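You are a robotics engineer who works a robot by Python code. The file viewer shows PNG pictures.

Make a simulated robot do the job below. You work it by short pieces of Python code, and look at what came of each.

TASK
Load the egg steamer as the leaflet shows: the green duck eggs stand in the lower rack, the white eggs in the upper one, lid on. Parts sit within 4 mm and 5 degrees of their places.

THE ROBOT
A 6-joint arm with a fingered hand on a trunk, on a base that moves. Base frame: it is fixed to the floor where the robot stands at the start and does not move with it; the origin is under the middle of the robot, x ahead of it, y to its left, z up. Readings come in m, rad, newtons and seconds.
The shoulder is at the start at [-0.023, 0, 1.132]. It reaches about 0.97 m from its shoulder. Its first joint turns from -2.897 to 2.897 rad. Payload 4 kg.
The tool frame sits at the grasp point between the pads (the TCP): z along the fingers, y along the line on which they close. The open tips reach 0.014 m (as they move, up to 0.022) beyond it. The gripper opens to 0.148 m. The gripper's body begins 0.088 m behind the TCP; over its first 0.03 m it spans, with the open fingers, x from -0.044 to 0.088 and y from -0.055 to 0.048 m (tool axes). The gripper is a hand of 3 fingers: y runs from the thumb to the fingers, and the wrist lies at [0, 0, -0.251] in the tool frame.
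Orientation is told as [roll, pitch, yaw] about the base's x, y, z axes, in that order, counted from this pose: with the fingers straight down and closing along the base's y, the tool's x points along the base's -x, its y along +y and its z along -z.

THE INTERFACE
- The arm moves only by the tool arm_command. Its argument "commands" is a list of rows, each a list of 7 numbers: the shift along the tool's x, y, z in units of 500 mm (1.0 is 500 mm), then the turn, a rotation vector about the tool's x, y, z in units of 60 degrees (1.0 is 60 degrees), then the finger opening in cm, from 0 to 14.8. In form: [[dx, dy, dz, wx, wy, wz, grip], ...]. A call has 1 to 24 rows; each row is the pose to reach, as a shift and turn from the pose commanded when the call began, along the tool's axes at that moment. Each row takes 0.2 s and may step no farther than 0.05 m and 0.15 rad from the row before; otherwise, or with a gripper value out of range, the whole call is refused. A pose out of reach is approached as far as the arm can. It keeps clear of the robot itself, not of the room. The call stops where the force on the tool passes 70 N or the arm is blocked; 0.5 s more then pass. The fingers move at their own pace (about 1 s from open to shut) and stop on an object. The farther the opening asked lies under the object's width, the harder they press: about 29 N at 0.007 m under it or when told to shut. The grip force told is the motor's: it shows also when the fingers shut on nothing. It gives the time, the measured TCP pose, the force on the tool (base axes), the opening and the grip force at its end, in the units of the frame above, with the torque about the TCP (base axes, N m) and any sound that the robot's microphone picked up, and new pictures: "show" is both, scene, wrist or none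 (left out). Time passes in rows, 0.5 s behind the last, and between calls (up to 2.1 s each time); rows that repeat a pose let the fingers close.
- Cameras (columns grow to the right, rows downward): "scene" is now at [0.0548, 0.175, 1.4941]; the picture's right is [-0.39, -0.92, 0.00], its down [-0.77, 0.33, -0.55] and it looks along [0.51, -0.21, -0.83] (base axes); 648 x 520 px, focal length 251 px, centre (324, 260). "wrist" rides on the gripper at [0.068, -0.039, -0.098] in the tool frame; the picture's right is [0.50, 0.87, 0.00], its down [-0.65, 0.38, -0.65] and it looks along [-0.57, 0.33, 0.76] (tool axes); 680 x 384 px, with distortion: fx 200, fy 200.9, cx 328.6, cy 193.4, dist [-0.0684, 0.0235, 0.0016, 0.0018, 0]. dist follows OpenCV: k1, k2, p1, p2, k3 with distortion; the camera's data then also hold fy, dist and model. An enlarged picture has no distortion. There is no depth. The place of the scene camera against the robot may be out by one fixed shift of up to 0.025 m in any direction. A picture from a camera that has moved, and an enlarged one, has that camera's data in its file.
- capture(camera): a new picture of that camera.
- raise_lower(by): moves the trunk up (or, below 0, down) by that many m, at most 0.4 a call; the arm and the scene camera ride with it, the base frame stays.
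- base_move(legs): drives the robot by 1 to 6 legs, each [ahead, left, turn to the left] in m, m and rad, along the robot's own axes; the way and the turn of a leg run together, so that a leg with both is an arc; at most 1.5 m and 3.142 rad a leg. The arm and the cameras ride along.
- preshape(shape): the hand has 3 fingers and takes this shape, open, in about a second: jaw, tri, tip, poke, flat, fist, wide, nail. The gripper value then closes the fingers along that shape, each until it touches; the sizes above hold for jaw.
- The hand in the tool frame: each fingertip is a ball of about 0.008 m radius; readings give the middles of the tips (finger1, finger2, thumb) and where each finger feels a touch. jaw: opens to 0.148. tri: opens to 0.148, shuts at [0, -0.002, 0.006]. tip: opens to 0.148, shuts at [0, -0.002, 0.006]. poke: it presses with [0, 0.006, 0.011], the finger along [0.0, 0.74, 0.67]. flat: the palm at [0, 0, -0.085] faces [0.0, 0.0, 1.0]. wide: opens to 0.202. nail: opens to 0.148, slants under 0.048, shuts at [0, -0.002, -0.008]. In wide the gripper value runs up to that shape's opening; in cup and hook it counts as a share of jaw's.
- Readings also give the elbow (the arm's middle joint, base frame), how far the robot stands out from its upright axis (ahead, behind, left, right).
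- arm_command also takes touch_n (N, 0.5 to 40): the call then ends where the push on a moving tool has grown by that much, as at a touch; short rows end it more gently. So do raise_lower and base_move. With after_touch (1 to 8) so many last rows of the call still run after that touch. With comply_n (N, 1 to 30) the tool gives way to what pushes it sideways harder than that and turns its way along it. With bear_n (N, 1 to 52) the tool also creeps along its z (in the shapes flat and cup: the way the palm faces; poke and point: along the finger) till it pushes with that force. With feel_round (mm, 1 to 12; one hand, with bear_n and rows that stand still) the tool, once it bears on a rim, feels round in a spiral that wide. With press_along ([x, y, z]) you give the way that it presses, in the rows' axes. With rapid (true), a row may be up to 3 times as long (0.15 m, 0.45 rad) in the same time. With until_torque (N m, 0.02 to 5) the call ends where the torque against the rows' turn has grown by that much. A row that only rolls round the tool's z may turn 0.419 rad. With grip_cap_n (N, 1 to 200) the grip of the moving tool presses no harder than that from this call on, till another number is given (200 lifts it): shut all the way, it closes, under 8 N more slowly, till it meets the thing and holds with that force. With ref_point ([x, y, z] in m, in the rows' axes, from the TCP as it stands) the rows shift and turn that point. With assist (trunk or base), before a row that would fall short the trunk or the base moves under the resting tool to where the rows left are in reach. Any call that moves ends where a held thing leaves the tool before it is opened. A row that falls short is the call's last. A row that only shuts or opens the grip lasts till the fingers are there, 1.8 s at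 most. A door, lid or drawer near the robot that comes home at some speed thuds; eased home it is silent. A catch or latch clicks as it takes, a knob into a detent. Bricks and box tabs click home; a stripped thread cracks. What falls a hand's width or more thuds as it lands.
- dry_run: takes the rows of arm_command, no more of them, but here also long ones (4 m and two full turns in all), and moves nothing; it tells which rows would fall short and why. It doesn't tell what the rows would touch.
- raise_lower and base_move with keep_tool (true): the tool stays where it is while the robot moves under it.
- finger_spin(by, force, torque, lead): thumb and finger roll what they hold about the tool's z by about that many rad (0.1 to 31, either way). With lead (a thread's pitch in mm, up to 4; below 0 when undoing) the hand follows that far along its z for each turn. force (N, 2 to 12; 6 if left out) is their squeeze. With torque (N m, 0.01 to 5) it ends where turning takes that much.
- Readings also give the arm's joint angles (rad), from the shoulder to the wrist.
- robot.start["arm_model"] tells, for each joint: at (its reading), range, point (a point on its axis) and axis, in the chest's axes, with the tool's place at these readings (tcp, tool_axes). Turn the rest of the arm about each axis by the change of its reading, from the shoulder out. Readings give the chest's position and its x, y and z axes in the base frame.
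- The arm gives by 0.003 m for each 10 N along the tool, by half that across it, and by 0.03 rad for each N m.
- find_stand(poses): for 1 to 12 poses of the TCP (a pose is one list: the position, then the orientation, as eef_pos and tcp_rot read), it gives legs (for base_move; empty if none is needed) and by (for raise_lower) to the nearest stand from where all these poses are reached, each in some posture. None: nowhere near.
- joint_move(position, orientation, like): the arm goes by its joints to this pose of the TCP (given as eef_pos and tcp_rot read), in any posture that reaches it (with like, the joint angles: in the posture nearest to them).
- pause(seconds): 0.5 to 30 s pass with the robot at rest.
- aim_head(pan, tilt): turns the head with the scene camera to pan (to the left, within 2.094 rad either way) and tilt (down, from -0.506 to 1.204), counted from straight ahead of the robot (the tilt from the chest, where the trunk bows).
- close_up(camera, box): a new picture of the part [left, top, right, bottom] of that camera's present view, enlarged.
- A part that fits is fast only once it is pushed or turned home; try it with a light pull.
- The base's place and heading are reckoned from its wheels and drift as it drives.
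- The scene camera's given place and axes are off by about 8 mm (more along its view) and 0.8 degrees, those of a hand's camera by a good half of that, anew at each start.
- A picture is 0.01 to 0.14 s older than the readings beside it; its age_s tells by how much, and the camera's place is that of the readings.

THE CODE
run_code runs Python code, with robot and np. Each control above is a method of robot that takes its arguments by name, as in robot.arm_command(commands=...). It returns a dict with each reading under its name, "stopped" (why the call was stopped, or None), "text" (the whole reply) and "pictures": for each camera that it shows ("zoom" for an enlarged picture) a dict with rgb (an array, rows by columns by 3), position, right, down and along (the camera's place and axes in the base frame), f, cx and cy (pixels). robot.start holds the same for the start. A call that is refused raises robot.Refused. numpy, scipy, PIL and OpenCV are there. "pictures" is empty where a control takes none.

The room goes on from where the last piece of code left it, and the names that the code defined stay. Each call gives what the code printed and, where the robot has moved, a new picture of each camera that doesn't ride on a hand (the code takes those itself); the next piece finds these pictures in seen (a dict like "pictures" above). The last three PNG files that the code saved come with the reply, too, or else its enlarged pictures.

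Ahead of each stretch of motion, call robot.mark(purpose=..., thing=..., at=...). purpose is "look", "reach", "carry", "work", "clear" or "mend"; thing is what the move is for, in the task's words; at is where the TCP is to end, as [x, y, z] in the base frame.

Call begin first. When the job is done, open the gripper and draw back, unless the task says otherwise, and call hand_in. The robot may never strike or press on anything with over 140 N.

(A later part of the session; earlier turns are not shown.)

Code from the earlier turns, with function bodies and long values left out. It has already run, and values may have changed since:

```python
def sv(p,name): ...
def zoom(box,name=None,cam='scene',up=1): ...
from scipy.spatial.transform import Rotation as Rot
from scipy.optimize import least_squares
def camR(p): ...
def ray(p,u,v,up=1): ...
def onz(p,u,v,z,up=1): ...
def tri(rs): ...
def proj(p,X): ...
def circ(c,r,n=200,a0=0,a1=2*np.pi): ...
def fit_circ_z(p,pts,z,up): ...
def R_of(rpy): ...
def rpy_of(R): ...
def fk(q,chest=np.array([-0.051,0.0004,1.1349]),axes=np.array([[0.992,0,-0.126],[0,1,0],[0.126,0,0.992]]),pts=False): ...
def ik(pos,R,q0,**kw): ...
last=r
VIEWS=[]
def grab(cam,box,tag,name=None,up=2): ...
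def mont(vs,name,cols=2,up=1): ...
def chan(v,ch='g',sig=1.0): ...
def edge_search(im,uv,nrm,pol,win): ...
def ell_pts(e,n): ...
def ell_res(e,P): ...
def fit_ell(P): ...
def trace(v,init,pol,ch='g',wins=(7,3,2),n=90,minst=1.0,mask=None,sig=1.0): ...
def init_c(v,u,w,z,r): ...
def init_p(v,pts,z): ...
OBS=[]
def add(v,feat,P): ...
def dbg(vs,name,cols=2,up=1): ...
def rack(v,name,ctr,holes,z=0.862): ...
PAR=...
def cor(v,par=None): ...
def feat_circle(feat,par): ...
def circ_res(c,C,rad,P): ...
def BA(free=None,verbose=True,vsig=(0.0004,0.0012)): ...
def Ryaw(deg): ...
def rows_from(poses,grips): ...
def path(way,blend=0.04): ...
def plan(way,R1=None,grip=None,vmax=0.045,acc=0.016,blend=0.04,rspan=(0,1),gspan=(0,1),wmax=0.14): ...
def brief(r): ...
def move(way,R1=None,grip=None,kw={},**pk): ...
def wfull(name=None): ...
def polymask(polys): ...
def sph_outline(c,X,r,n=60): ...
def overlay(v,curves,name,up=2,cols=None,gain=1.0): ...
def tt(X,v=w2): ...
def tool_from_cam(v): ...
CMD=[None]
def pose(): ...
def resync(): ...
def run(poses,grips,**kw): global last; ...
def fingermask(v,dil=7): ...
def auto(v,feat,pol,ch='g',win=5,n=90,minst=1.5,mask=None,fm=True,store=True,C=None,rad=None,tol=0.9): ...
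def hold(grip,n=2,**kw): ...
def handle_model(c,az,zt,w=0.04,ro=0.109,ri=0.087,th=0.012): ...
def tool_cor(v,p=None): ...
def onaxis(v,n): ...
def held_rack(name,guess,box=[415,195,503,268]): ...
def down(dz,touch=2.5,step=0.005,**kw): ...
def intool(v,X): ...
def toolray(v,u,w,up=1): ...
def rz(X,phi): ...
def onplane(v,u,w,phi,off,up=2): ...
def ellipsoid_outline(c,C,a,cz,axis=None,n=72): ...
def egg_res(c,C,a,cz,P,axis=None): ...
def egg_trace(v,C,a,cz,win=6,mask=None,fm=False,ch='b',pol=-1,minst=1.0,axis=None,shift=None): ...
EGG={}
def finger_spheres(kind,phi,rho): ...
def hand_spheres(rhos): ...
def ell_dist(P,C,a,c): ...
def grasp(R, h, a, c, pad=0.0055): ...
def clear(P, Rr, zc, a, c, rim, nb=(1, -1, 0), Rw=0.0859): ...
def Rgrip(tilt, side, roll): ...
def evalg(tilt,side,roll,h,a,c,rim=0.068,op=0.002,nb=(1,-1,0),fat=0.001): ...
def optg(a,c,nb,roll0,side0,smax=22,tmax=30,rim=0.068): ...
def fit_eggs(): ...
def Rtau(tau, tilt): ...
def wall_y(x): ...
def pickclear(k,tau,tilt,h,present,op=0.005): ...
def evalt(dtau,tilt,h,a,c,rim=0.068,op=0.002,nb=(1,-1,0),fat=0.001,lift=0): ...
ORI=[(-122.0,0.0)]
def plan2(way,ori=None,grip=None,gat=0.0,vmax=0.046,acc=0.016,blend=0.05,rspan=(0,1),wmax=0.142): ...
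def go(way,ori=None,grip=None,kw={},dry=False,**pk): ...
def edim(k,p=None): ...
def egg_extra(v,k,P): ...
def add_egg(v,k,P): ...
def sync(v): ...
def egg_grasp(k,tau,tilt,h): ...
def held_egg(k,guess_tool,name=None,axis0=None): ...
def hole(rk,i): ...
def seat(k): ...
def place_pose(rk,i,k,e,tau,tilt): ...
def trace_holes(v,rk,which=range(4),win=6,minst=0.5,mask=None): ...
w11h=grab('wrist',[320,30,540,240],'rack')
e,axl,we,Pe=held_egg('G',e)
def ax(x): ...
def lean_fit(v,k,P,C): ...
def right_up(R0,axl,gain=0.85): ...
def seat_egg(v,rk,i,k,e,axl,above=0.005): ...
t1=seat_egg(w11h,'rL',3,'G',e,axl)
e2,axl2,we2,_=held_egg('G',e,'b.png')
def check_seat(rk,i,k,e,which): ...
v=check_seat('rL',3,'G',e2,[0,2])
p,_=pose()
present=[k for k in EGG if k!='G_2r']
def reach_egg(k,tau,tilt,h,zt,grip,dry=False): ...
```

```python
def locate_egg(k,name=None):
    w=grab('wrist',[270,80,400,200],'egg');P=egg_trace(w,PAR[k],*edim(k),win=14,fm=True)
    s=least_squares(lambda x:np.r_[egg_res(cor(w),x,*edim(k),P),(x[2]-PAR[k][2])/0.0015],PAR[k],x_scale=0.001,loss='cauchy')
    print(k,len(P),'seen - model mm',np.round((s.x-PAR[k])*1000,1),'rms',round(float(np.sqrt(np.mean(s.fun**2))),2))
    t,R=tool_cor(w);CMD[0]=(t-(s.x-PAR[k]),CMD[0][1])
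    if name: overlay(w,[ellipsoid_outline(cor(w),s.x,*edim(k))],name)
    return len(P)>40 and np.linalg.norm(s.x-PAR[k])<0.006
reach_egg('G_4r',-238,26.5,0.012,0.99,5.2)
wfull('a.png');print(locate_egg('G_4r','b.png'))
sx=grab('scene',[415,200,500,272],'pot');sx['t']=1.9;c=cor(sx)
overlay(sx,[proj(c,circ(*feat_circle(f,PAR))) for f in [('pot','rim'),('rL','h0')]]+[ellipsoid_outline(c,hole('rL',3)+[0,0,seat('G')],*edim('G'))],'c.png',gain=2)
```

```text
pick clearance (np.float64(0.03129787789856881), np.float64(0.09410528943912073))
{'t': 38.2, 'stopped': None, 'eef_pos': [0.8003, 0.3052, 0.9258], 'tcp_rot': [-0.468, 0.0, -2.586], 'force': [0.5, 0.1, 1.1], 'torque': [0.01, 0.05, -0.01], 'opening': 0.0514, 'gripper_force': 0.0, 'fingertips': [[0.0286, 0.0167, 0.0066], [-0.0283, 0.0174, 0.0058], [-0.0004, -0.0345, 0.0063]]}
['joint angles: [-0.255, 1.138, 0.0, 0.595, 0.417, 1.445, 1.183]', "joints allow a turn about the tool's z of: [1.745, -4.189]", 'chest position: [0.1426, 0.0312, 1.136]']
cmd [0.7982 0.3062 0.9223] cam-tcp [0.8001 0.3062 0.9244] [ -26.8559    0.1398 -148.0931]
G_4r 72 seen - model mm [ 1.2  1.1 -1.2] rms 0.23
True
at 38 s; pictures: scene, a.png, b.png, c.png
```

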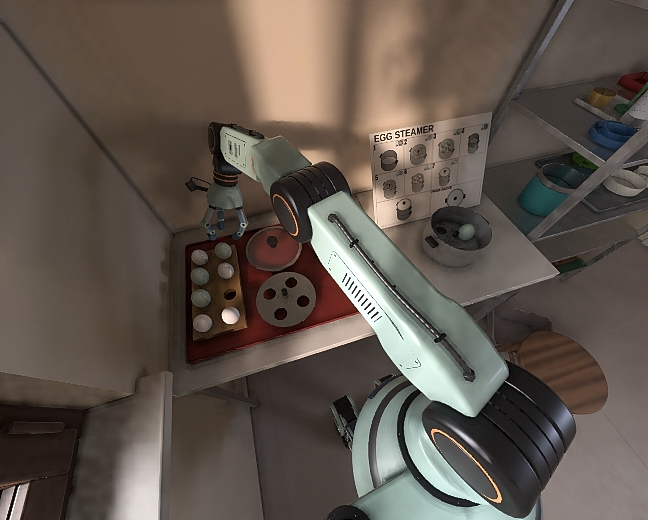

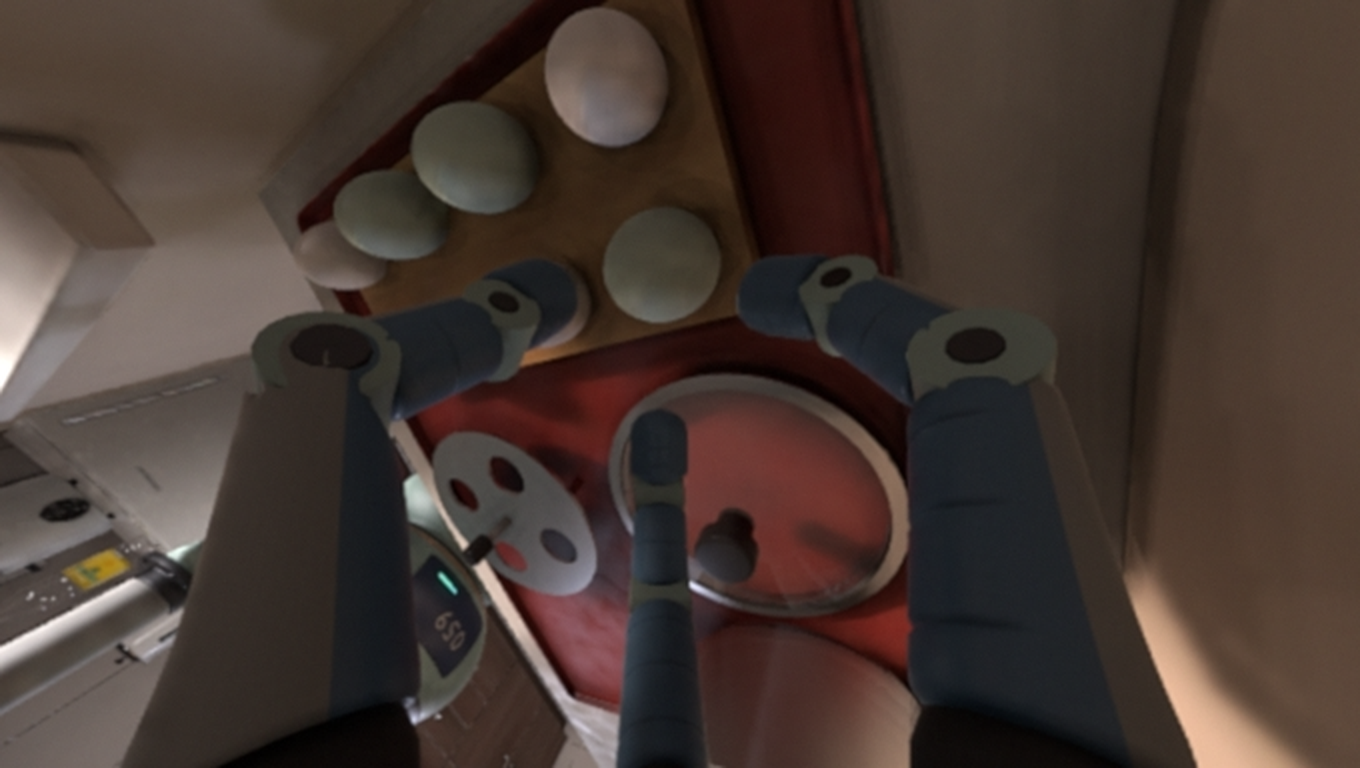

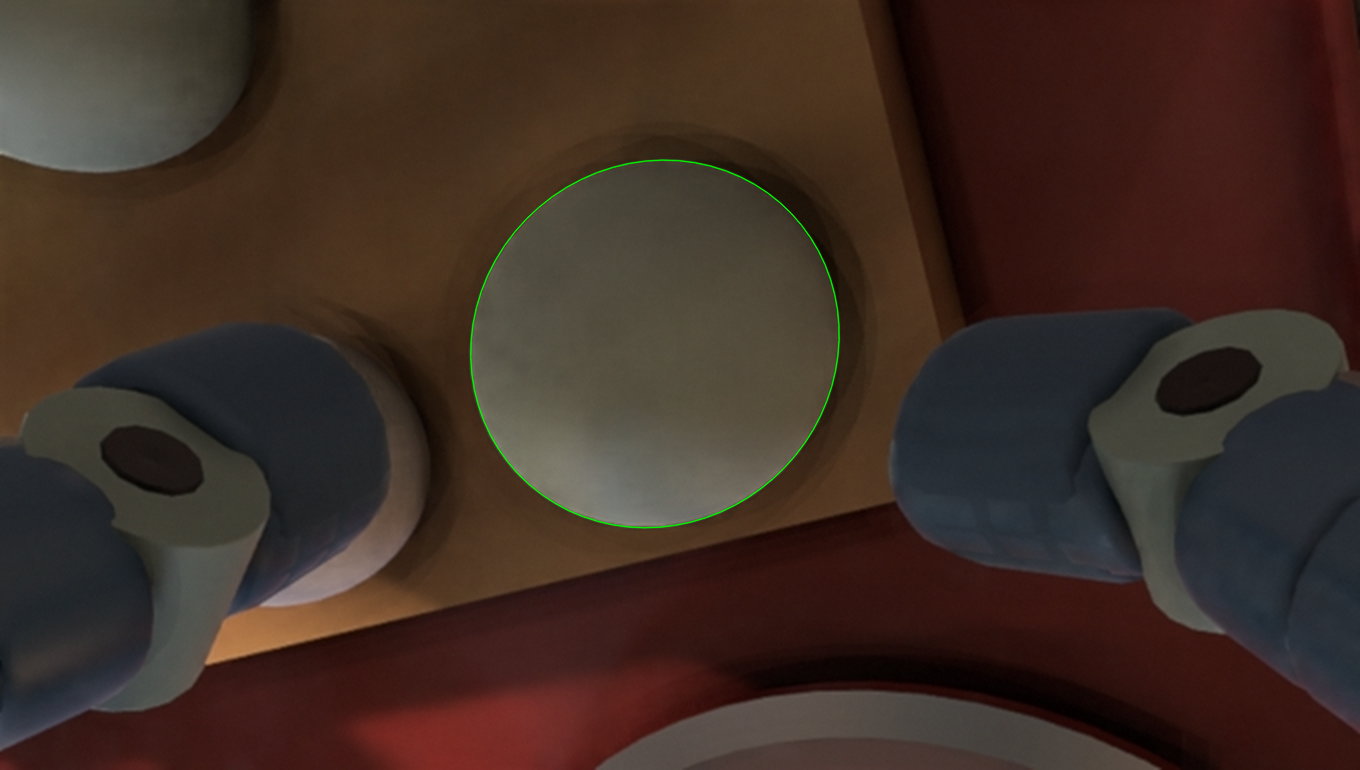

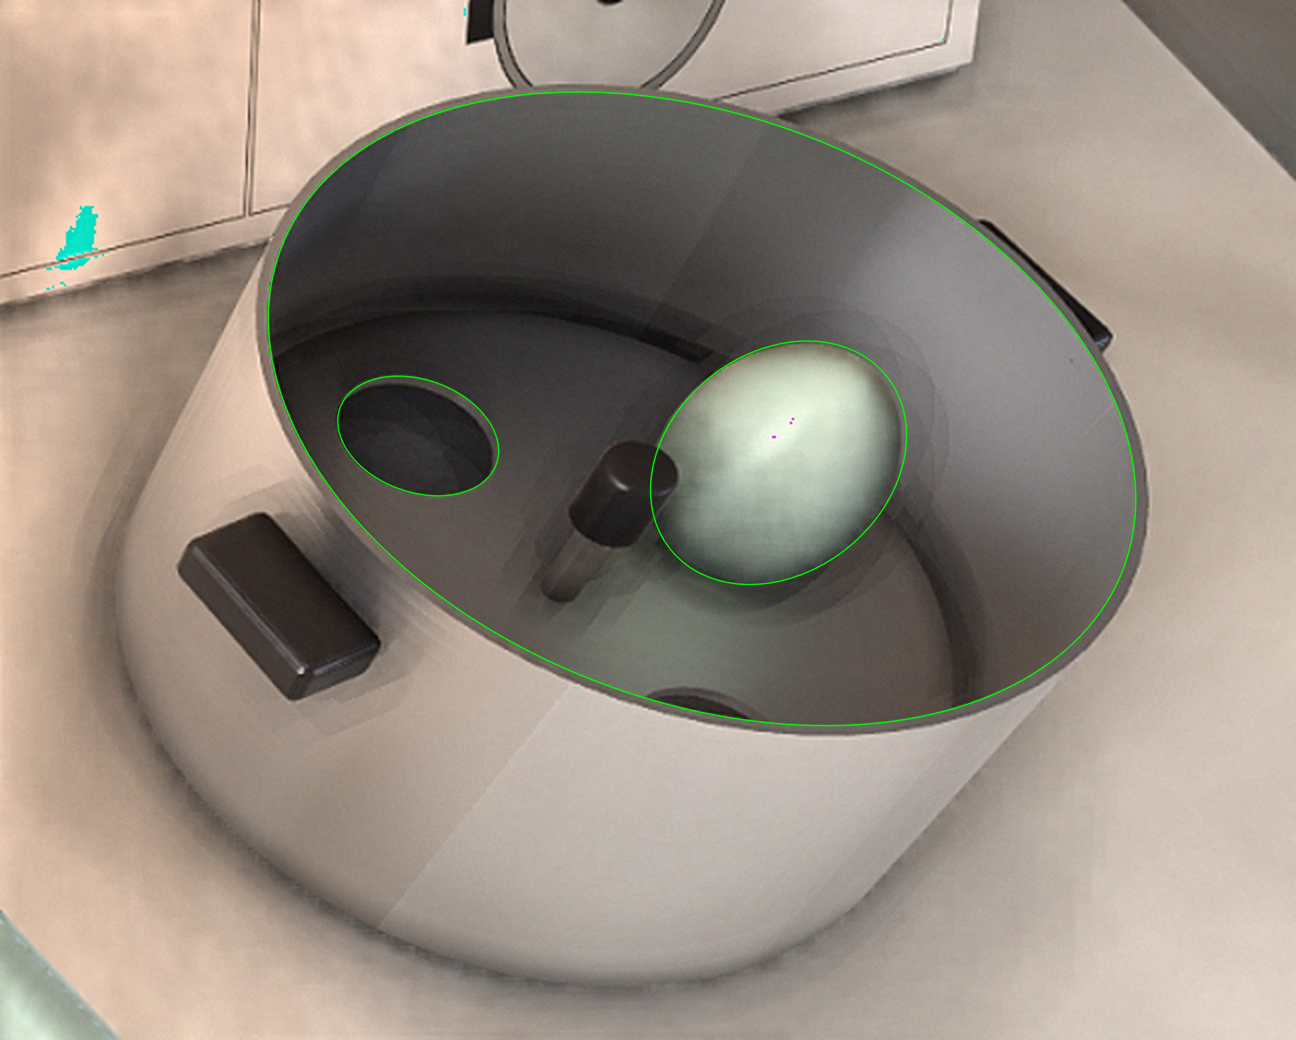

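```python
w13l=grab('wrist',[295,175,470,320],'lid')
def grip_egg(k,tau,tilt,h):
    g,R,rho=egg_grasp(k,tau,tilt,h)
    go([g-R[:,2]*0.025,g],acc=0.008,blend=0.015)
    e0=R.T@(PAR[k]-g)
    e,axl,_,_=held_egg(k,e0);print('want',e0)
    if np.linalg.norm(e-e0)>0.003: print('OFF');return None
    hold(0.0,2,grip_cap_n=7)
    e,axl,_,_=held_egg(k,e)
    ok=len(last.get('touch',[]))==3 and 0.033<last['opening']<0.045
    present.remove(k)
    return e if ok else None
def carry_egg(k,e,rk,i,tau,tilt,zt):
    t,R=place_pose(rk,i,k,e,tau,tilt);p,_=pose()
    robot.mark(purpose='carry',thing=('green duck egg' if k[0]=='G' else 'white egg'),at=[float(x) for x in t])
    way=[[p[0],p[1],0.995],[t[0],t[1],zt],t+[0,0,0.058]]
    if zt>1.02: way.insert(1,[t[0]+(p[0]-t[0])*0.27,t[1]+0.2,zt])
    go(way,(tau,tilt),rspan=(0.07,0.86),blend=0.05,acc=0.014)
e=grip_egg('G_4r',-238,26.5,0.012)
if e is not None:
    carry_egg('G_4r',e,'rL',2,-204,25,0.998)
    wfull('a.png');e,axl,_,_=held_egg('G',e,'b.png')
```

```text
{'t': 39.5, 'stopped': None, 'eef_pos': [0.7866, 0.3253, 0.879], 'tcp_rot': [-0.468, 0.0, -2.586], 'force': [0.5, 0.4, 0.1], 'torque': [0.04, -0.02, 0.01], 'opening': 0.0514, 'gripper_force': 0.1, 'fingertips': [[0.0286, 0.0167, 0.0066], [-0.0283, 0.0174, 0.0058], [-0.0004, -0.0345, 0.0063]]}
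['joint angles: [-0.286, 1.164, 0.0, 0.681, 0.428, 1.33, 1.164]', "joints allow a turn about the tool's z of: [1.745, -4.014]", 'chest position: [0.1427, 0.0314, 1.136]']
cmd [0.7864 0.3251 0.8775] cam-tcp [0.7873 0.3266 0.8772] [ -26.8551    0.1266 -148.1468]
n 66 egg in tool [-0.0001  0.0039  0.0175] lean deg [-1.4747 -0.5107] sd [0.0001 0.0001 0.0002 0.0111 0.0081] rms 0.301803921062522
want [-0.      0.0027  0.017 ]
{'t': 40.7, 'stopped': None, 'eef_pos': [0.7866, 0.3258, 0.8785], 'tcp_rot': [-0.468, 0.0, -2.586], 'force': [-1.7, -0.2, 0.5], 'torque': [0.0, -0.01, -0.04], 'opening': 0.0392, 'gripper_force': 5.0, 'fingertips': [[0.0243, 0.0128, 0.0052], [-0.0239, 0.0135, 0.0055], [0.0001, -0.0266, 0.0061]]}
['mean force: [-0.05, -0.21, 0.3]', 'touch: [[0.0177, 0.0106, 0.0067], [-0.0197, 0.0107, 0.008], [-0.0004, -0.0209, 0.0058]]', 'joint angles: [-0.286, 1.164, 0.0, 0.684, 0.428, 1.326, 1.162]', "joints allow a turn about the tool's z of: [1.745, -4.014]", 'chest position: [0.1425, 0.0312, 1.136]']
cmd [0.7864 0.3251 0.8775] cam-tcp [0.7872 0.3267 0.8771] [ -26.7786    0.2035 -148.1801]
n 56 egg in tool [0.     0.0035 0.0178] lean deg [-1.5604 -0.8083] sd [0.0001 0.0001 0.0002 0.0121 0.0091] rms 0.2703790362073506
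{'t': 41.8, 'stopped': 'stopped in row 4: the held thing left the tool; the commanded pose is now the measured one', 'eef_pos': [0.7885, 0.3271, 0.915], 'tcp_rot': [-0.468, 0.002, -2.586], 'force': [-0.4, -0.6, -0.3], 'torque': [0.0, 0.01, 0.0], 'opening': 0.0234, 'gripper_force': 0.1, 'fingertips': [[0.0178, 0.0098, 0.0064], [-0.016, 0.0092, 0.0057], [-0.0002, -0.0189, 0.0054]]}
['joint angles: [-0.288, 1.108, 0.0, 0.689, 0.424, 1.368, 1.185]', "joints allow a turn about the tool's z of: [1.745, -4.189]", 'chest position: [0.1427, 0.0306, 1.1353]', 'stopped in row 4: the held thing left the tool; the commanded pose is now the measured one']
cmd [0.788  0.3264 0.9141] cam-tcp [0.7872 0.3253 0.9132] [ -26.7991    0.339  -148.1301]
n 12 egg in tool [-0.0001  0.004   0.0155] lean deg [-3.3426 21.6003] sd [0.0002 0.0001 0.0005 0.0225 0.0258] rms 1.05867540975877
at 42 s; pictures: scene, a.png, b.png
```

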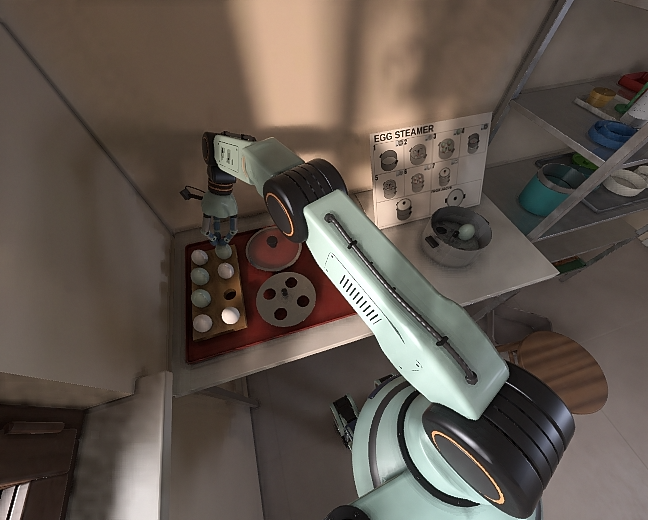

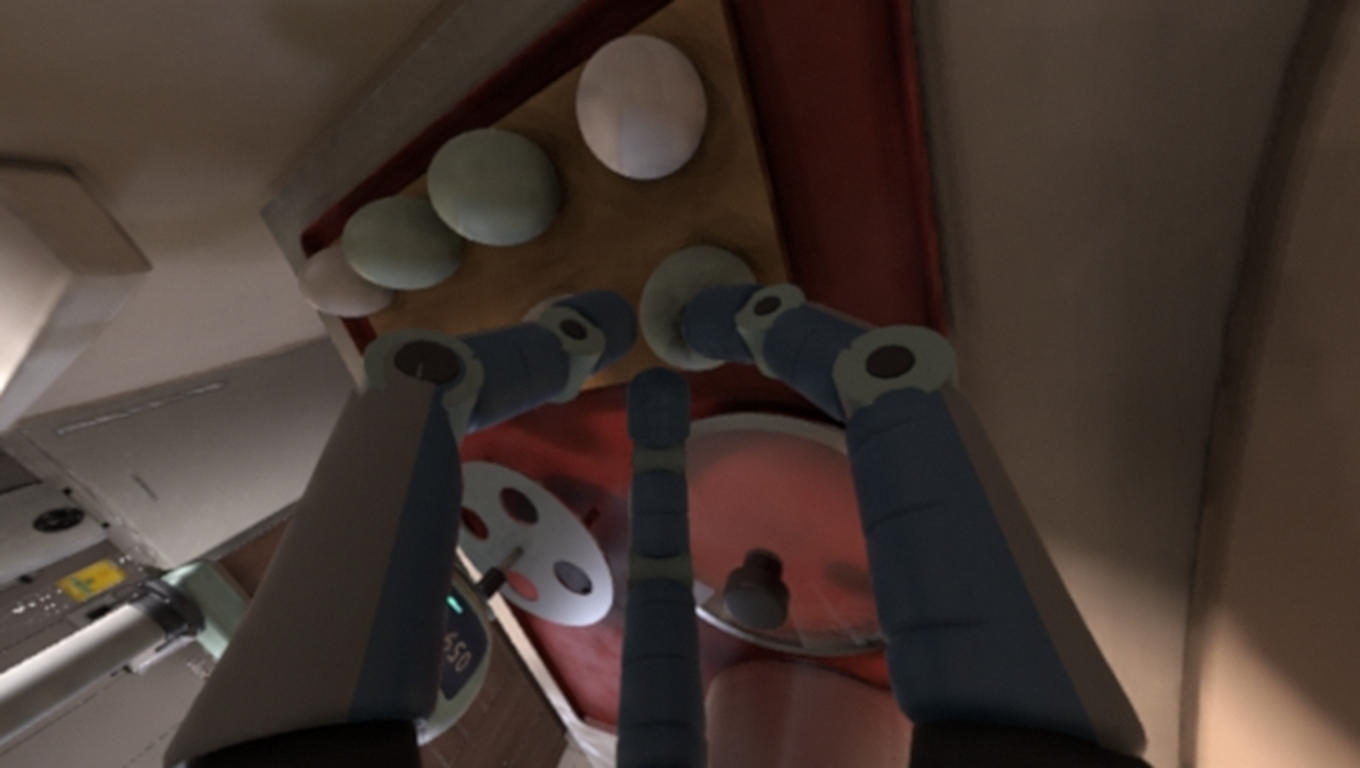

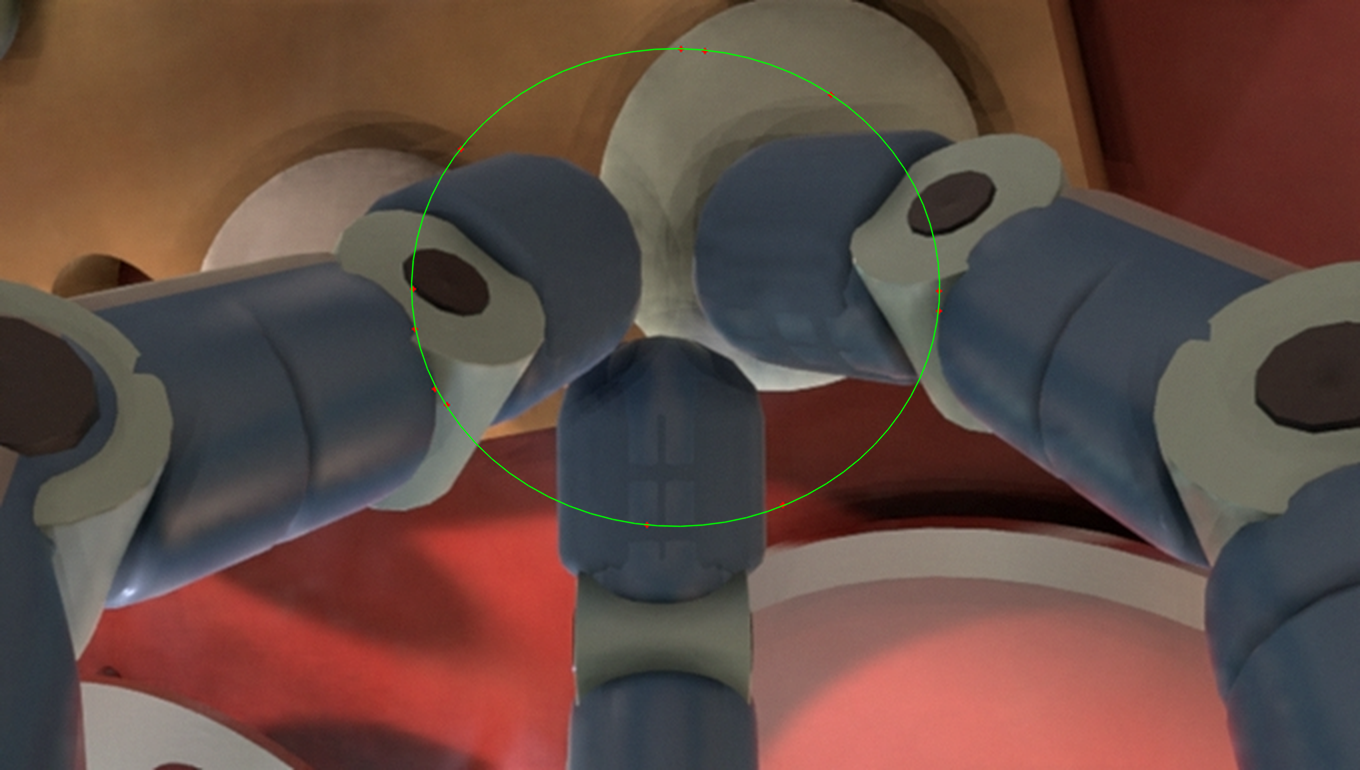

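```python
present.append('G_4r')
print(last['text'])
se=grab('scene',[182,225,255,300],'eggs');se['t']=1.9
wv=grab('wrist',[280,100,420,215],'egg')
overlay(se,[ellipsoid_outline(cor(se),PAR[k],*edim(k)) for k in present],'a.png',gain=1.5)
overlay(wv,[ellipsoid_outline(cor(wv),PAR[k],*edim(k)) for k in ['G_4r','W_3r']],'b.png',gain=1.3)
print(se['position'],se['along'])
```

```text
t: 41.8
eef_pos: [0.7885, 0.3271, 0.915]
tcp_rot: [-0.468, 0.002, -2.586]
force: [-0.4, -0.6, -0.3]
torque: [0.0, 0.01, 0.0]
opening: 0.0234
gripper_force: 0.1
shape: jaw
fingertips: [[0.0178, 0.0098, 0.0064], [-0.016, 0.0092, 0.0057], [-0.0002, -0.0189, 0.0054]]
joint angles: [-0.288, 1.108, 0.0, 0.689, 0.424, 1.368, 1.185]
elbow: [0.5286, 0.1281, 1.2212]
joints allow a turn about the tool's z of: [1.745, -4.189]
trunk travel left (down, up): [-0.28, 0.036]
robot x, y, heading: [0.1948, 0.0266, 0.002]
stands out: [0.704, 0.273, 0.353, 0.26]
chest position: [0.1427, 0.0306, 1.1353]
chest axes: [[0.992, 0.0007, -0.1266], [-0.0008, 1.0, -0.0004], [0.1266, 0.0005, 0.992]]
head pan, tilt: [-0.4, 0.988]
stopped in row 4: the held thing left the tool; the commanded pose is now the measured one
[0.2491 0.2053 1.4941] [ 0.5077 -0.2142 -0.8345]
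at 42 s; pictures: a.png, b.png
```

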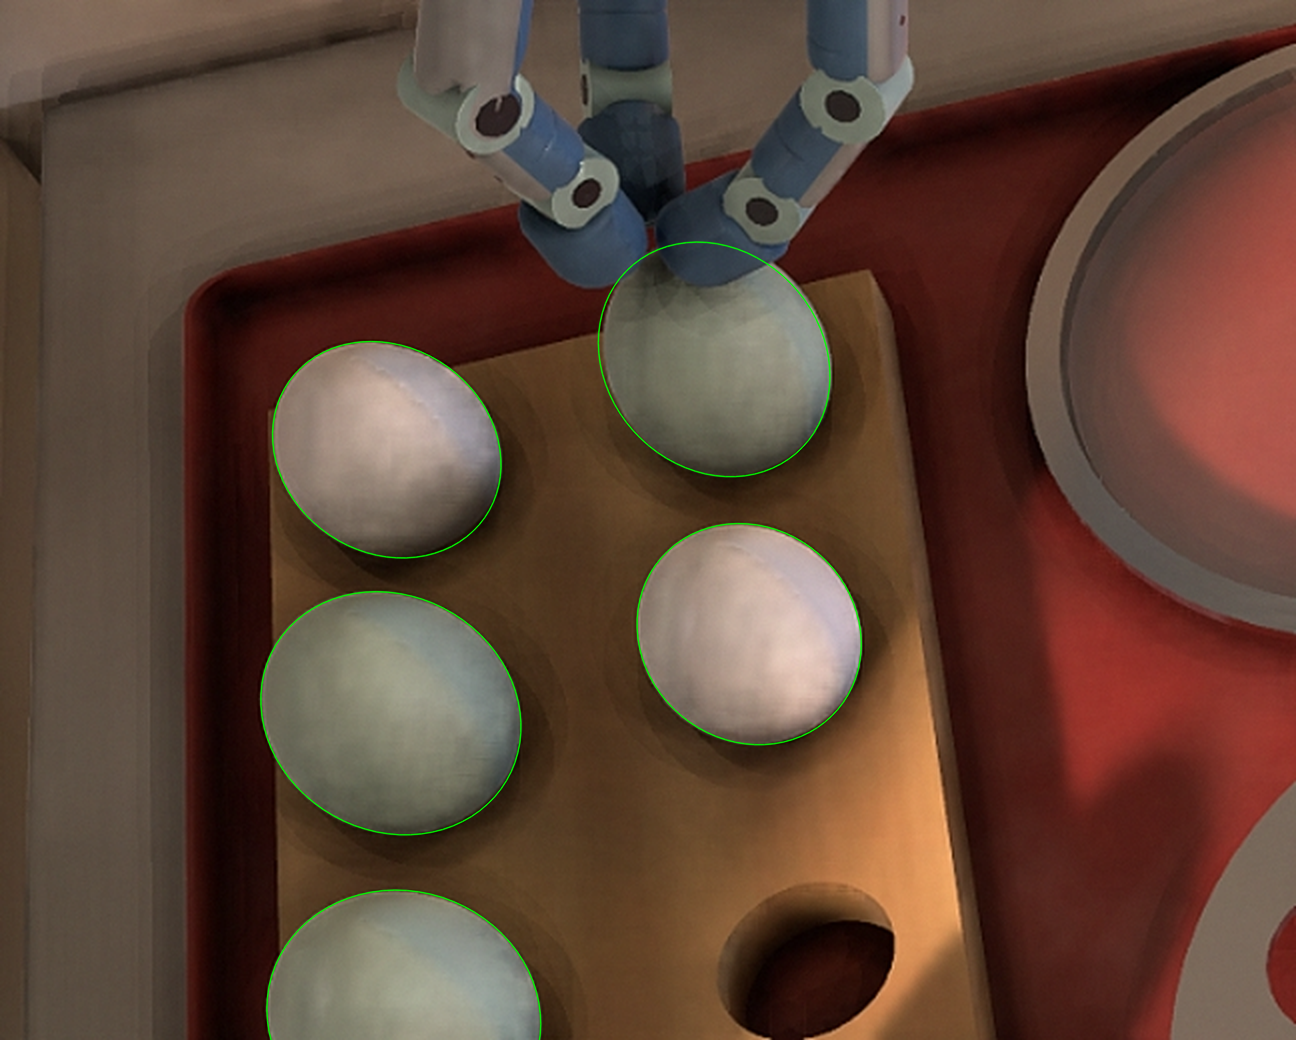

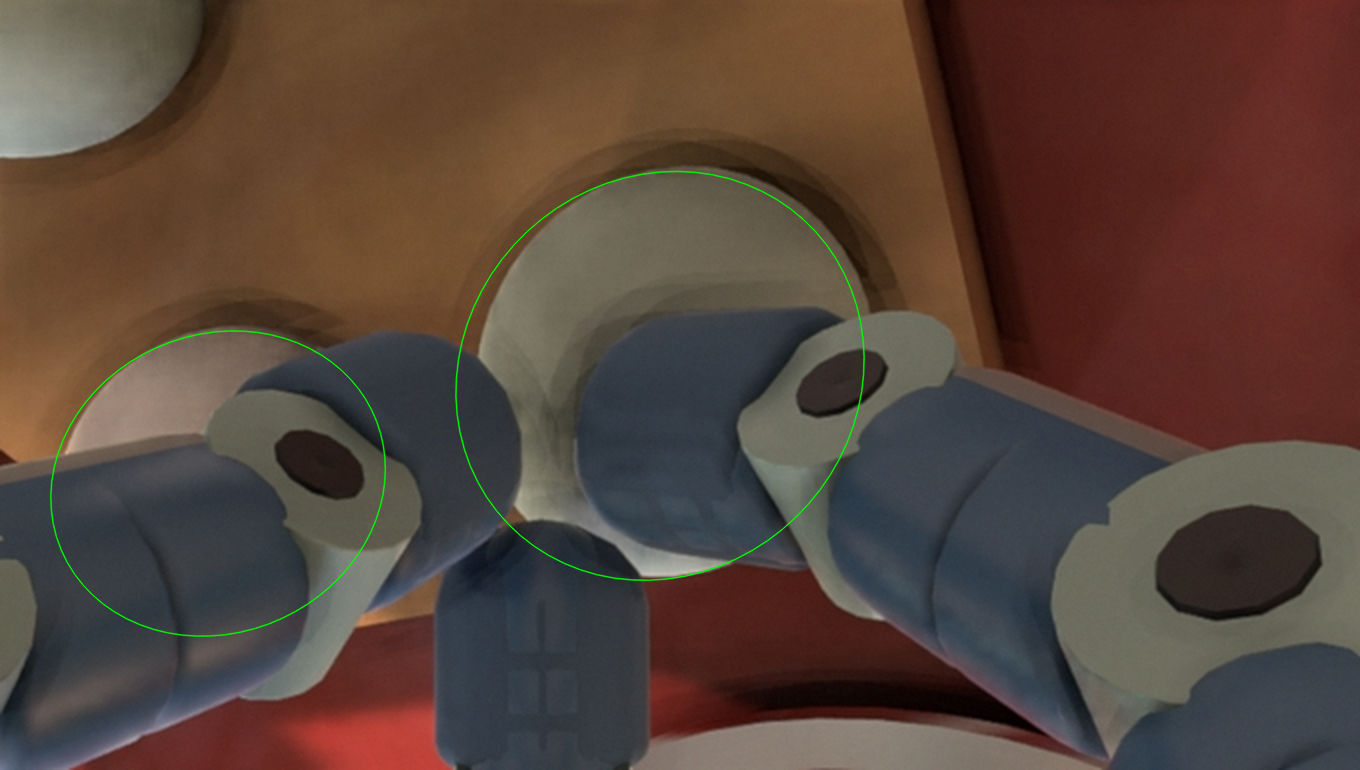

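```python
for nm in 'GW':
    a,c=edim(nm)
    for nb in [(1,0),(1,-1,0)]:
        for h in (0.004,0.006,0.008,0.010):
            for tilt in (22,25,28,32):
                b=max([(evalt(dt,tilt,h,a,c,nb=nb,rim=0.066)[0].min(),dt) for dt in range(-44,-13,1)]);cl,rho,sl,cb=evalt(b[1],tilt,h,a,c,nb=nb,rim=0.066)
                print(nm,nb,'h',h,'tilt',tilt,b[1],np.round(cl*1000,1),np.round(sl))
```

```text
G (1, 0) h 0.004 tilt 22 -32 [-0.2  1.5 14.7 10.7] [ 9.  9. -3.]
G (1, 0) h 0.004 tilt 25 -29 [ 2.   3.7 10.9  9.9] [10. 10. -4.]
G (1, 0) h 0.004 tilt 28 -26 [3.5 6.1 6.8 9.1] [10. 10. -5.]
G (1, 0) h 0.004 tilt 32 -25 [4.4 6.7 4.2 8.2] [10. 10. -6.]
G (1, 0) h 0.006 tilt 22 -30 [ 0.9  2.9 13.2 12.7] [12. 12. -1.]
G (1, 0) h 0.006 tilt 25 -28 [ 2.6  4.3 10.2 11.9] [12. 12. -1.]
G (1, 0) h 0.006 tilt 28 -26 [ 4.3  5.7  7.1 11.1] [13. 13. -2.]
G (1, 0) h 0.006 tilt 32 -25 [ 4.8  6.3  4.4 10.2] [13. 13. -3.]
G (1, 0) h 0.008 tilt 22 -30 [ 1.5  2.6 13.4 14.7] [14. 14.  2.]
G (1, 0) h 0.008 tilt 25 -27 [ 3.5  4.8  9.5 13.9] [15. 15.  1.]
G (1, 0) h 0.008 tilt 28 -25 [ 5.   6.2  6.5 13.1] [15. 15.  1.]
G (1, 0) h 0.008 tilt 32 -25 [ 4.9  5.9  4.5 12.2] [16. 16.  0.]
G (1, 0) h 0.01 tilt 22 -29 [ 2.4  3.1 12.8 16.7] [17. 17.  5.]
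G (1, 0) h 0.01 tilt 25 -26 [ 4.5  5.3  9.  15.9] [17. 17.  4.]
G (1, 0) h 0.01 tilt 28 -24 [ 5.9  6.6  5.9 15.2] [18. 18.  4.]
G (1, 0) h 0.01 tilt 32 -25 [ 5.   5.5  4.8 14.2] [19. 19.  3.]
G (1, -1, 0) h 0.004 tilt 22 -32 [-0.2  1.5 -0.1 10.7] [ 9.  9. -3.]
G (1, -1, 0) h 0.004 tilt 25 -32 [-0.3  1.2 -0.3  9.9] [10. 10. -4.]
G (1, -1, 0) h 0.004 tilt 28 -32 [-0.5  0.9 -0.5  9.1] [10. 10. -5.]
G (1, -1, 0) h 0.004 tilt 32 -32 [-0.7  0.7 -0.7  8.2] [10. 10. -6.]
G (1, -1, 0) h 0.006 tilt 22 -31 [ 0.7  2.  -0.1 12.7] [12. 12. -1.]
G (1, -1, 0) h 0.006 tilt 25 -32 [-0.2  0.9  0.4 11.9] [12. 12. -1.]
G (1, -1, 0) h 0.006 tilt 28 -32 [-0.4  0.6  0.2 11.1] [13. 13. -2.]
G (1, -1, 0) h 0.006 tilt 32 -32 [-0.7  0.4 -0.1 10.2] [13. 13. -3.]
G (1, -1, 0) h 0.008 tilt 22 -31 [ 0.8  1.7  0.7 14.7] [14. 14.  2.]
G (1, -1, 0) h 0.008 tilt 25 -31 [ 0.6  1.4  0.5 13.9] [15. 15.  1.]
G (1, -1, 0) h 0.008 tilt 28 -31 [ 0.4  1.1  0.3 13.1] [15. 15.  1.]
G (1, -1, 0) h 0.008 tilt 32 -31 [ 0.1  0.8 -0.  12.2] [16. 16.  0.]
G (1, -1, 0) h 0.01 tilt 22 -30 [ 1.7  2.3  1.  16.7] [17. 17.  5.]
G (1, -1, 0) h 0.01 tilt 25 -31 [ 0.8  1.   1.4 15.9] [17. 17.  4.]
G (1, -1, 0) h 0.01 tilt 28 -31 [ 0.6  0.7  1.2 15.2] [18. 18.  4.]
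G (1, -1, 0) h 0.01 tilt 32 -31 [ 0.3  0.3  0.8 14.2] [19. 19.  3.]
W (1, 0) h 0.004 tilt 22 -32 [ 0.2  0.9 16.2  6.9] [ 9.  9. -2.]
W (1, 0) h 0.004 tilt 25 -29 [ 2.3  3.1 12.4  6.2] [10. 10. -3.]
W (1, 0) h 0.004 tilt 28 -26 [4.2 5.4 8.4 5.5] [10. 10. -3.]
W (1, 0) h 0.004 tilt 32 -26 [4.7 5.1 6.6 4.5] [11. 11. -4.]
W (1, 0) h 0.006 tilt 22 -31 [ 1.   1.4 15.6  8.9] [12. 12.  1.]
W (1, 0) h 0.006 tilt 25 -28 [ 2.9  3.6 11.7  8.2] [13. 13.  0.]
W (1, 0) h 0.006 tilt 28 -25 [5.2 5.9 7.7 7.4] [13. 13. -0.]
W (1, 0) h 0.006 tilt 32 -25 [5.5 5.6 5.8 6.5] [14. 14. -1.]
W (1, 0) h 0.008 tilt 22 -30 [ 1.7  1.9 14.9 10.9] [15. 15.  4.]
W (1, 0) h 0.008 tilt 25 -27 [ 3.9  4.1 11.1 10.2] [16. 16.  4.]
W (1, 0) h 0.008 tilt 28 -24 [6.2 6.3 7.2 9.4] [16. 16.  3.]
W (1, 0) h 0.008 tilt 32 -25 [5.6 5.1 6.  8.5] [17. 17.  3.]
W (1, 0) h 0.01 tilt 22 -28 [ 2.5  3.2 13.5 13. ] [18. 18.  7.]
W (1, 0) h 0.01 tilt 25 -25 [ 4.9  5.4  9.8 12.2] [19. 19.  7.]
W (1, 0) h 0.01 tilt 28 -23 [ 7.   6.7  6.6 11.5] [19. 19.  7.]
W (1, 0) h 0.01 tilt 32 -24 [ 6.6  5.5  5.4 10.5] [20. 20.  6.]
W (1, -1, 0) h 0.004 tilt 22 -32 [0.2 0.9 2.3 6.9] [ 9.  9. -2.]
W (1, -1, 0) h 0.004 tilt 25 -31 [1.1 1.4 1.4 6.2] [10. 10. -3.]
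W (1, -1, 0) h 0.004 tilt 28 -31 [1.  1.1 1.2 5.5] [10. 10. -3.]
W (1, -1, 0) h 0.004 tilt 32 -31 [0.8 0.8 1.  4.5] [11. 11. -4.]
W (1, -1, 0) h 0.006 tilt 22 -31 [1.  1.4 2.3 8.9] [12. 12.  1.]
W (1, -1, 0) h 0.006 tilt 25 -30 [2.  1.9 1.5 8.2] [13. 13.  0.]
W (1, -1, 0) h 0.006 tilt 28 -30 [1.8 1.6 1.2 7.4] [13. 13. -0.]
W (1, -1, 0) h 0.006 tilt 32 -30 [1.6 1.3 1.  6.5] [14. 14. -1.]
W (1, -1, 0) h 0.008 tilt 22 -30 [ 1.7  1.9  2.6 10.9] [15. 15.  4.]
W (1, -1, 0) h 0.008 tilt 25 -29 [ 2.9  2.4  1.7 10.2] [16. 16.  4.]
W (1, -1, 0) h 0.008 tilt 28 -29 [2.7 2.  1.4 9.4] [16. 16.  3.]
W (1, -1, 0) h 0.008 tilt 32 -29 [2.4 1.7 1.  8.5] [17. 17.  3.]
W (1, -1, 0) h 0.01 tilt 22 -29 [ 2.7  2.4  2.9 13. ] [18. 18.  7.]
W (1, -1, 0) h 0.01 tilt 25 -28 [ 3.8  2.8  2.  12.2] [19. 19.  7.]
W (1, -1, 0) h 0.01 tilt 28 -28 [ 3.7  2.4  1.7 11.5] [19. 19.  7.]
W (1, -1, 0) h 0.01 tilt 32 -28 [ 3.4  2.1  1.3 10.5] [20. 20.  6.]
at 42 s; pictures: none, as the robot has not moved
```

```python
k='G_4r';g,R,rho=egg_grasp(k,-238,29,0.006);print(g,rho)
robot.mark(purpose='mend',thing='green duck egg',at=[float(x) for x in g])
way=[g-R[:,2]*0.04]
poses,grips,_=plan2(way,(-238,29),5.4,acc=0.008)
Ph,Rr=hand_spheres([0.033]*3)
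print([round(float((ell_dist(p_+Ph@R_.T,PAR[k],*edim(k))[0]-Rr).min()),4) for p_,R_ in [pose()]+poses+[(g-R[:,2]*s_,R) for s_ in (0.03,0.02,0.01,0)]])
go(way,(-238,29),5.4,acc=0.008)
print(locate_egg(k,'a.png'))
w=VIEWS[-1];print(lean_fit(w,k,w['dbg'][0],PAR[k]))
```

```text
[0.7856 0.3263 0.8717] 0.02870429343146695
[0.0185, 0.0196, 0.0231, 0.0211, 0.0139, 0.0081, 0.0043, 0.0031]
{'t': 43.4, 'stopped': None, 'eef_pos': [0.7945, 0.3076, 0.9066], 'tcp_rot': [-0.512, 0.001, -2.585], 'force': [0.1, -0.5, 0.1], 'torque': [0.01, 0.01, 0.0], 'opening': 0.0535, 'gripper_force': 0.1, 'fingertips': [[0.0289, 0.0177, 0.0068], [-0.0301, 0.0172, 0.006], [0.0002, -0.0346, 0.0056]]}
['joint angles: [-0.248, 1.161, 0.0, 0.62, 0.457, 1.421, 1.154]', "joints allow a turn about the tool's z of: [1.745, -4.014]", 'chest position: [0.1422, 0.03, 1.1346]']
cmd [0.7959 0.3099 0.9066] cam-tcp [0.7956 0.3092 0.9059] [ -29.2641    0.126  -148.2473]
G_4r 72 seen - model mm [ 1.8  0.  -1.2] rms 0.98
True
(array([0.7858, 0.3297, 0.8608]), array([ 2.9992, -3.7704]), array([0.7274, 0.6344]))
at 43 s; pictures: scene, a.png
```

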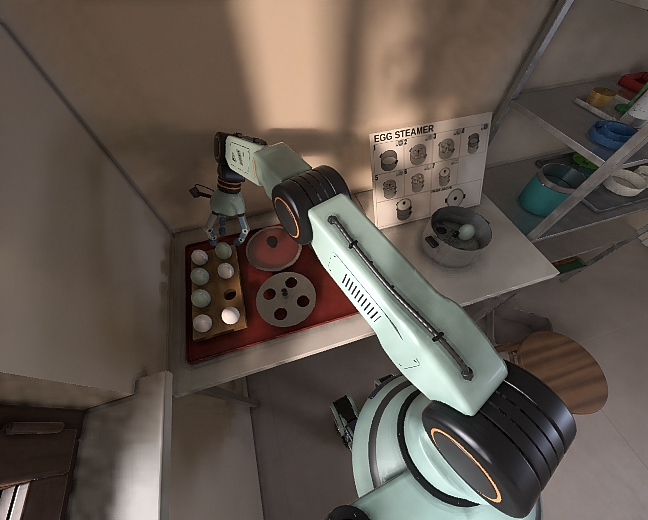

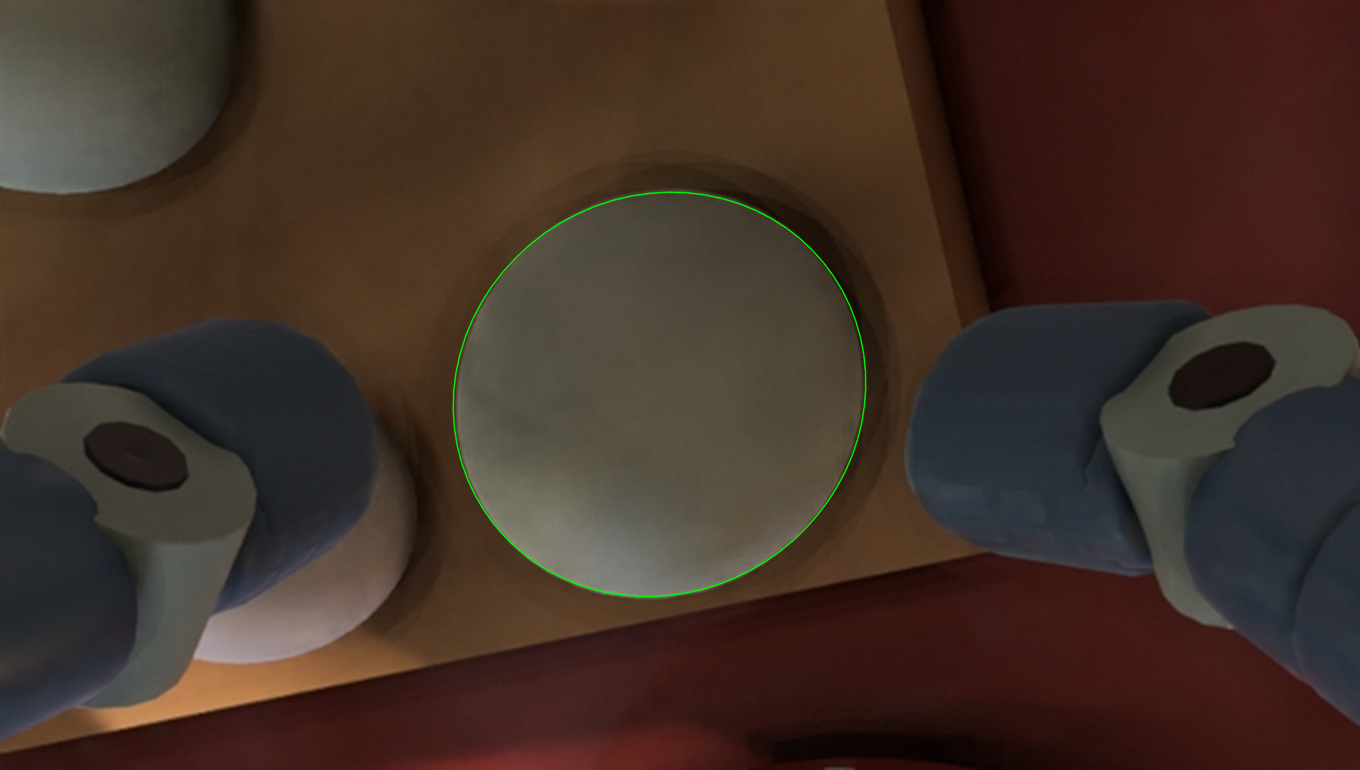

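```python
C,ln,_=lean_fit(w,k,w['dbg'][0],PAR[k]);v_=ax(np.r_[0,0,0,np.radians(ln)]);Rl=Rot.from_rotvec(np.cross([0,0,1.],v_)).as_matrix()
CMD[0]=(tool_cor(w)[0],CMD[0][1])
R0_=Rtau(-238,28);t_,rho,sl=grasp(R0_,0.006,*edim(k));R=Rl@R0_;g=C+Rl@t_;e0=R.T@(C-g)
move([g-R[:,2]*0.02,g],R,None,acc=0.008,blend=0.012,rspan=(0,0.6));ORI[0]=(-238,32.5)
e,axl,_,_=held_egg(k,e0,axis0=v_);print('want',e0)
if np.linalg.norm(e-e0)<0.0025:
    hold(0.0,3,grip_cap_n=10)
    e,axl,_,_=held_egg(k,e,'a.png',axis0=v_)
```

```text
{'t': 44.6, 'stopped': None, 'eef_pos': [0.7876, 0.3261, 0.8722], 'tcp_rot': [-0.569, -0.004, -2.587], 'force': [1.0, -0.6, 0.8], 'torque': [0.01, 0.0, -0.02], 'opening': 0.0536, 'gripper_force': 0.1, 'fingertips': [[0.0289, 0.0177, 0.0068], [-0.0301, 0.0172, 0.006], [0.0002, -0.0346, 0.0056]]}
['joint angles: [-0.257, 1.253, 0.0, 0.55, 0.513, 1.428, 1.143]', "joints allow a turn about the tool's z of: [1.745, -4.014]", 'chest position: [0.1421, 0.0302, 1.1346]']
cmd [0.7882 0.326  0.871 ] cam-tcp [0.7887 0.3275 0.871 ] [ -32.5975   -0.2575 -148.1746]
n 68 egg in tool [-0.0009  0.0025  0.0118] lean deg [ 2.0685 -3.9121] sd [0.0001 0.     0.0002 0.0098 0.0079] rms 0.325836593513364
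want [0.     0.0018 0.011 ]
{'t': 45.9, 'stopped': None, 'eef_pos': [0.7878, 0.3239, 0.8718], 'tcp_rot': [-0.566, -0.005, -2.585], 'force': [-0.2, -0.7, -0.1], 'torque': [-0.02, 0.01, 0.04], 'opening': 0.0414, 'gripper_force': 10.0, 'fingertips': [[0.0236, 0.0138, 0.0067], [-0.025, 0.0157, 0.0061], [0.0004, -0.0288, 0.0062]]}
['mean force: [-0.09, -0.11, 0.31]', 'touch: [[0.0194, 0.0113, 0.0079], [-0.0205, 0.0124, 0.0069], [-0.0002, -0.0227, 0.0051]]', 'joint angles: [-0.255, 1.251, 0.0, 0.552, 0.513, 1.426, 1.143]', "joints allow a turn about the tool's z of: [1.745, -4.014]", 'chest position: [0.1421, 0.0302, 1.1346]']
cmd [0.7882 0.326  0.871 ] cam-tcp [0.7886 0.3257 0.8709] [ -32.6722   -0.2204 -148.1384]
n 56 egg in tool [-0.0006  0.0019  0.0116] lean deg [ 2.9553 -4.6135] sd [0.0001 0.     0.0002 0.0121 0.0087] rms 0.28273581469853387
at 46 s; pictures: scene, a.png
```

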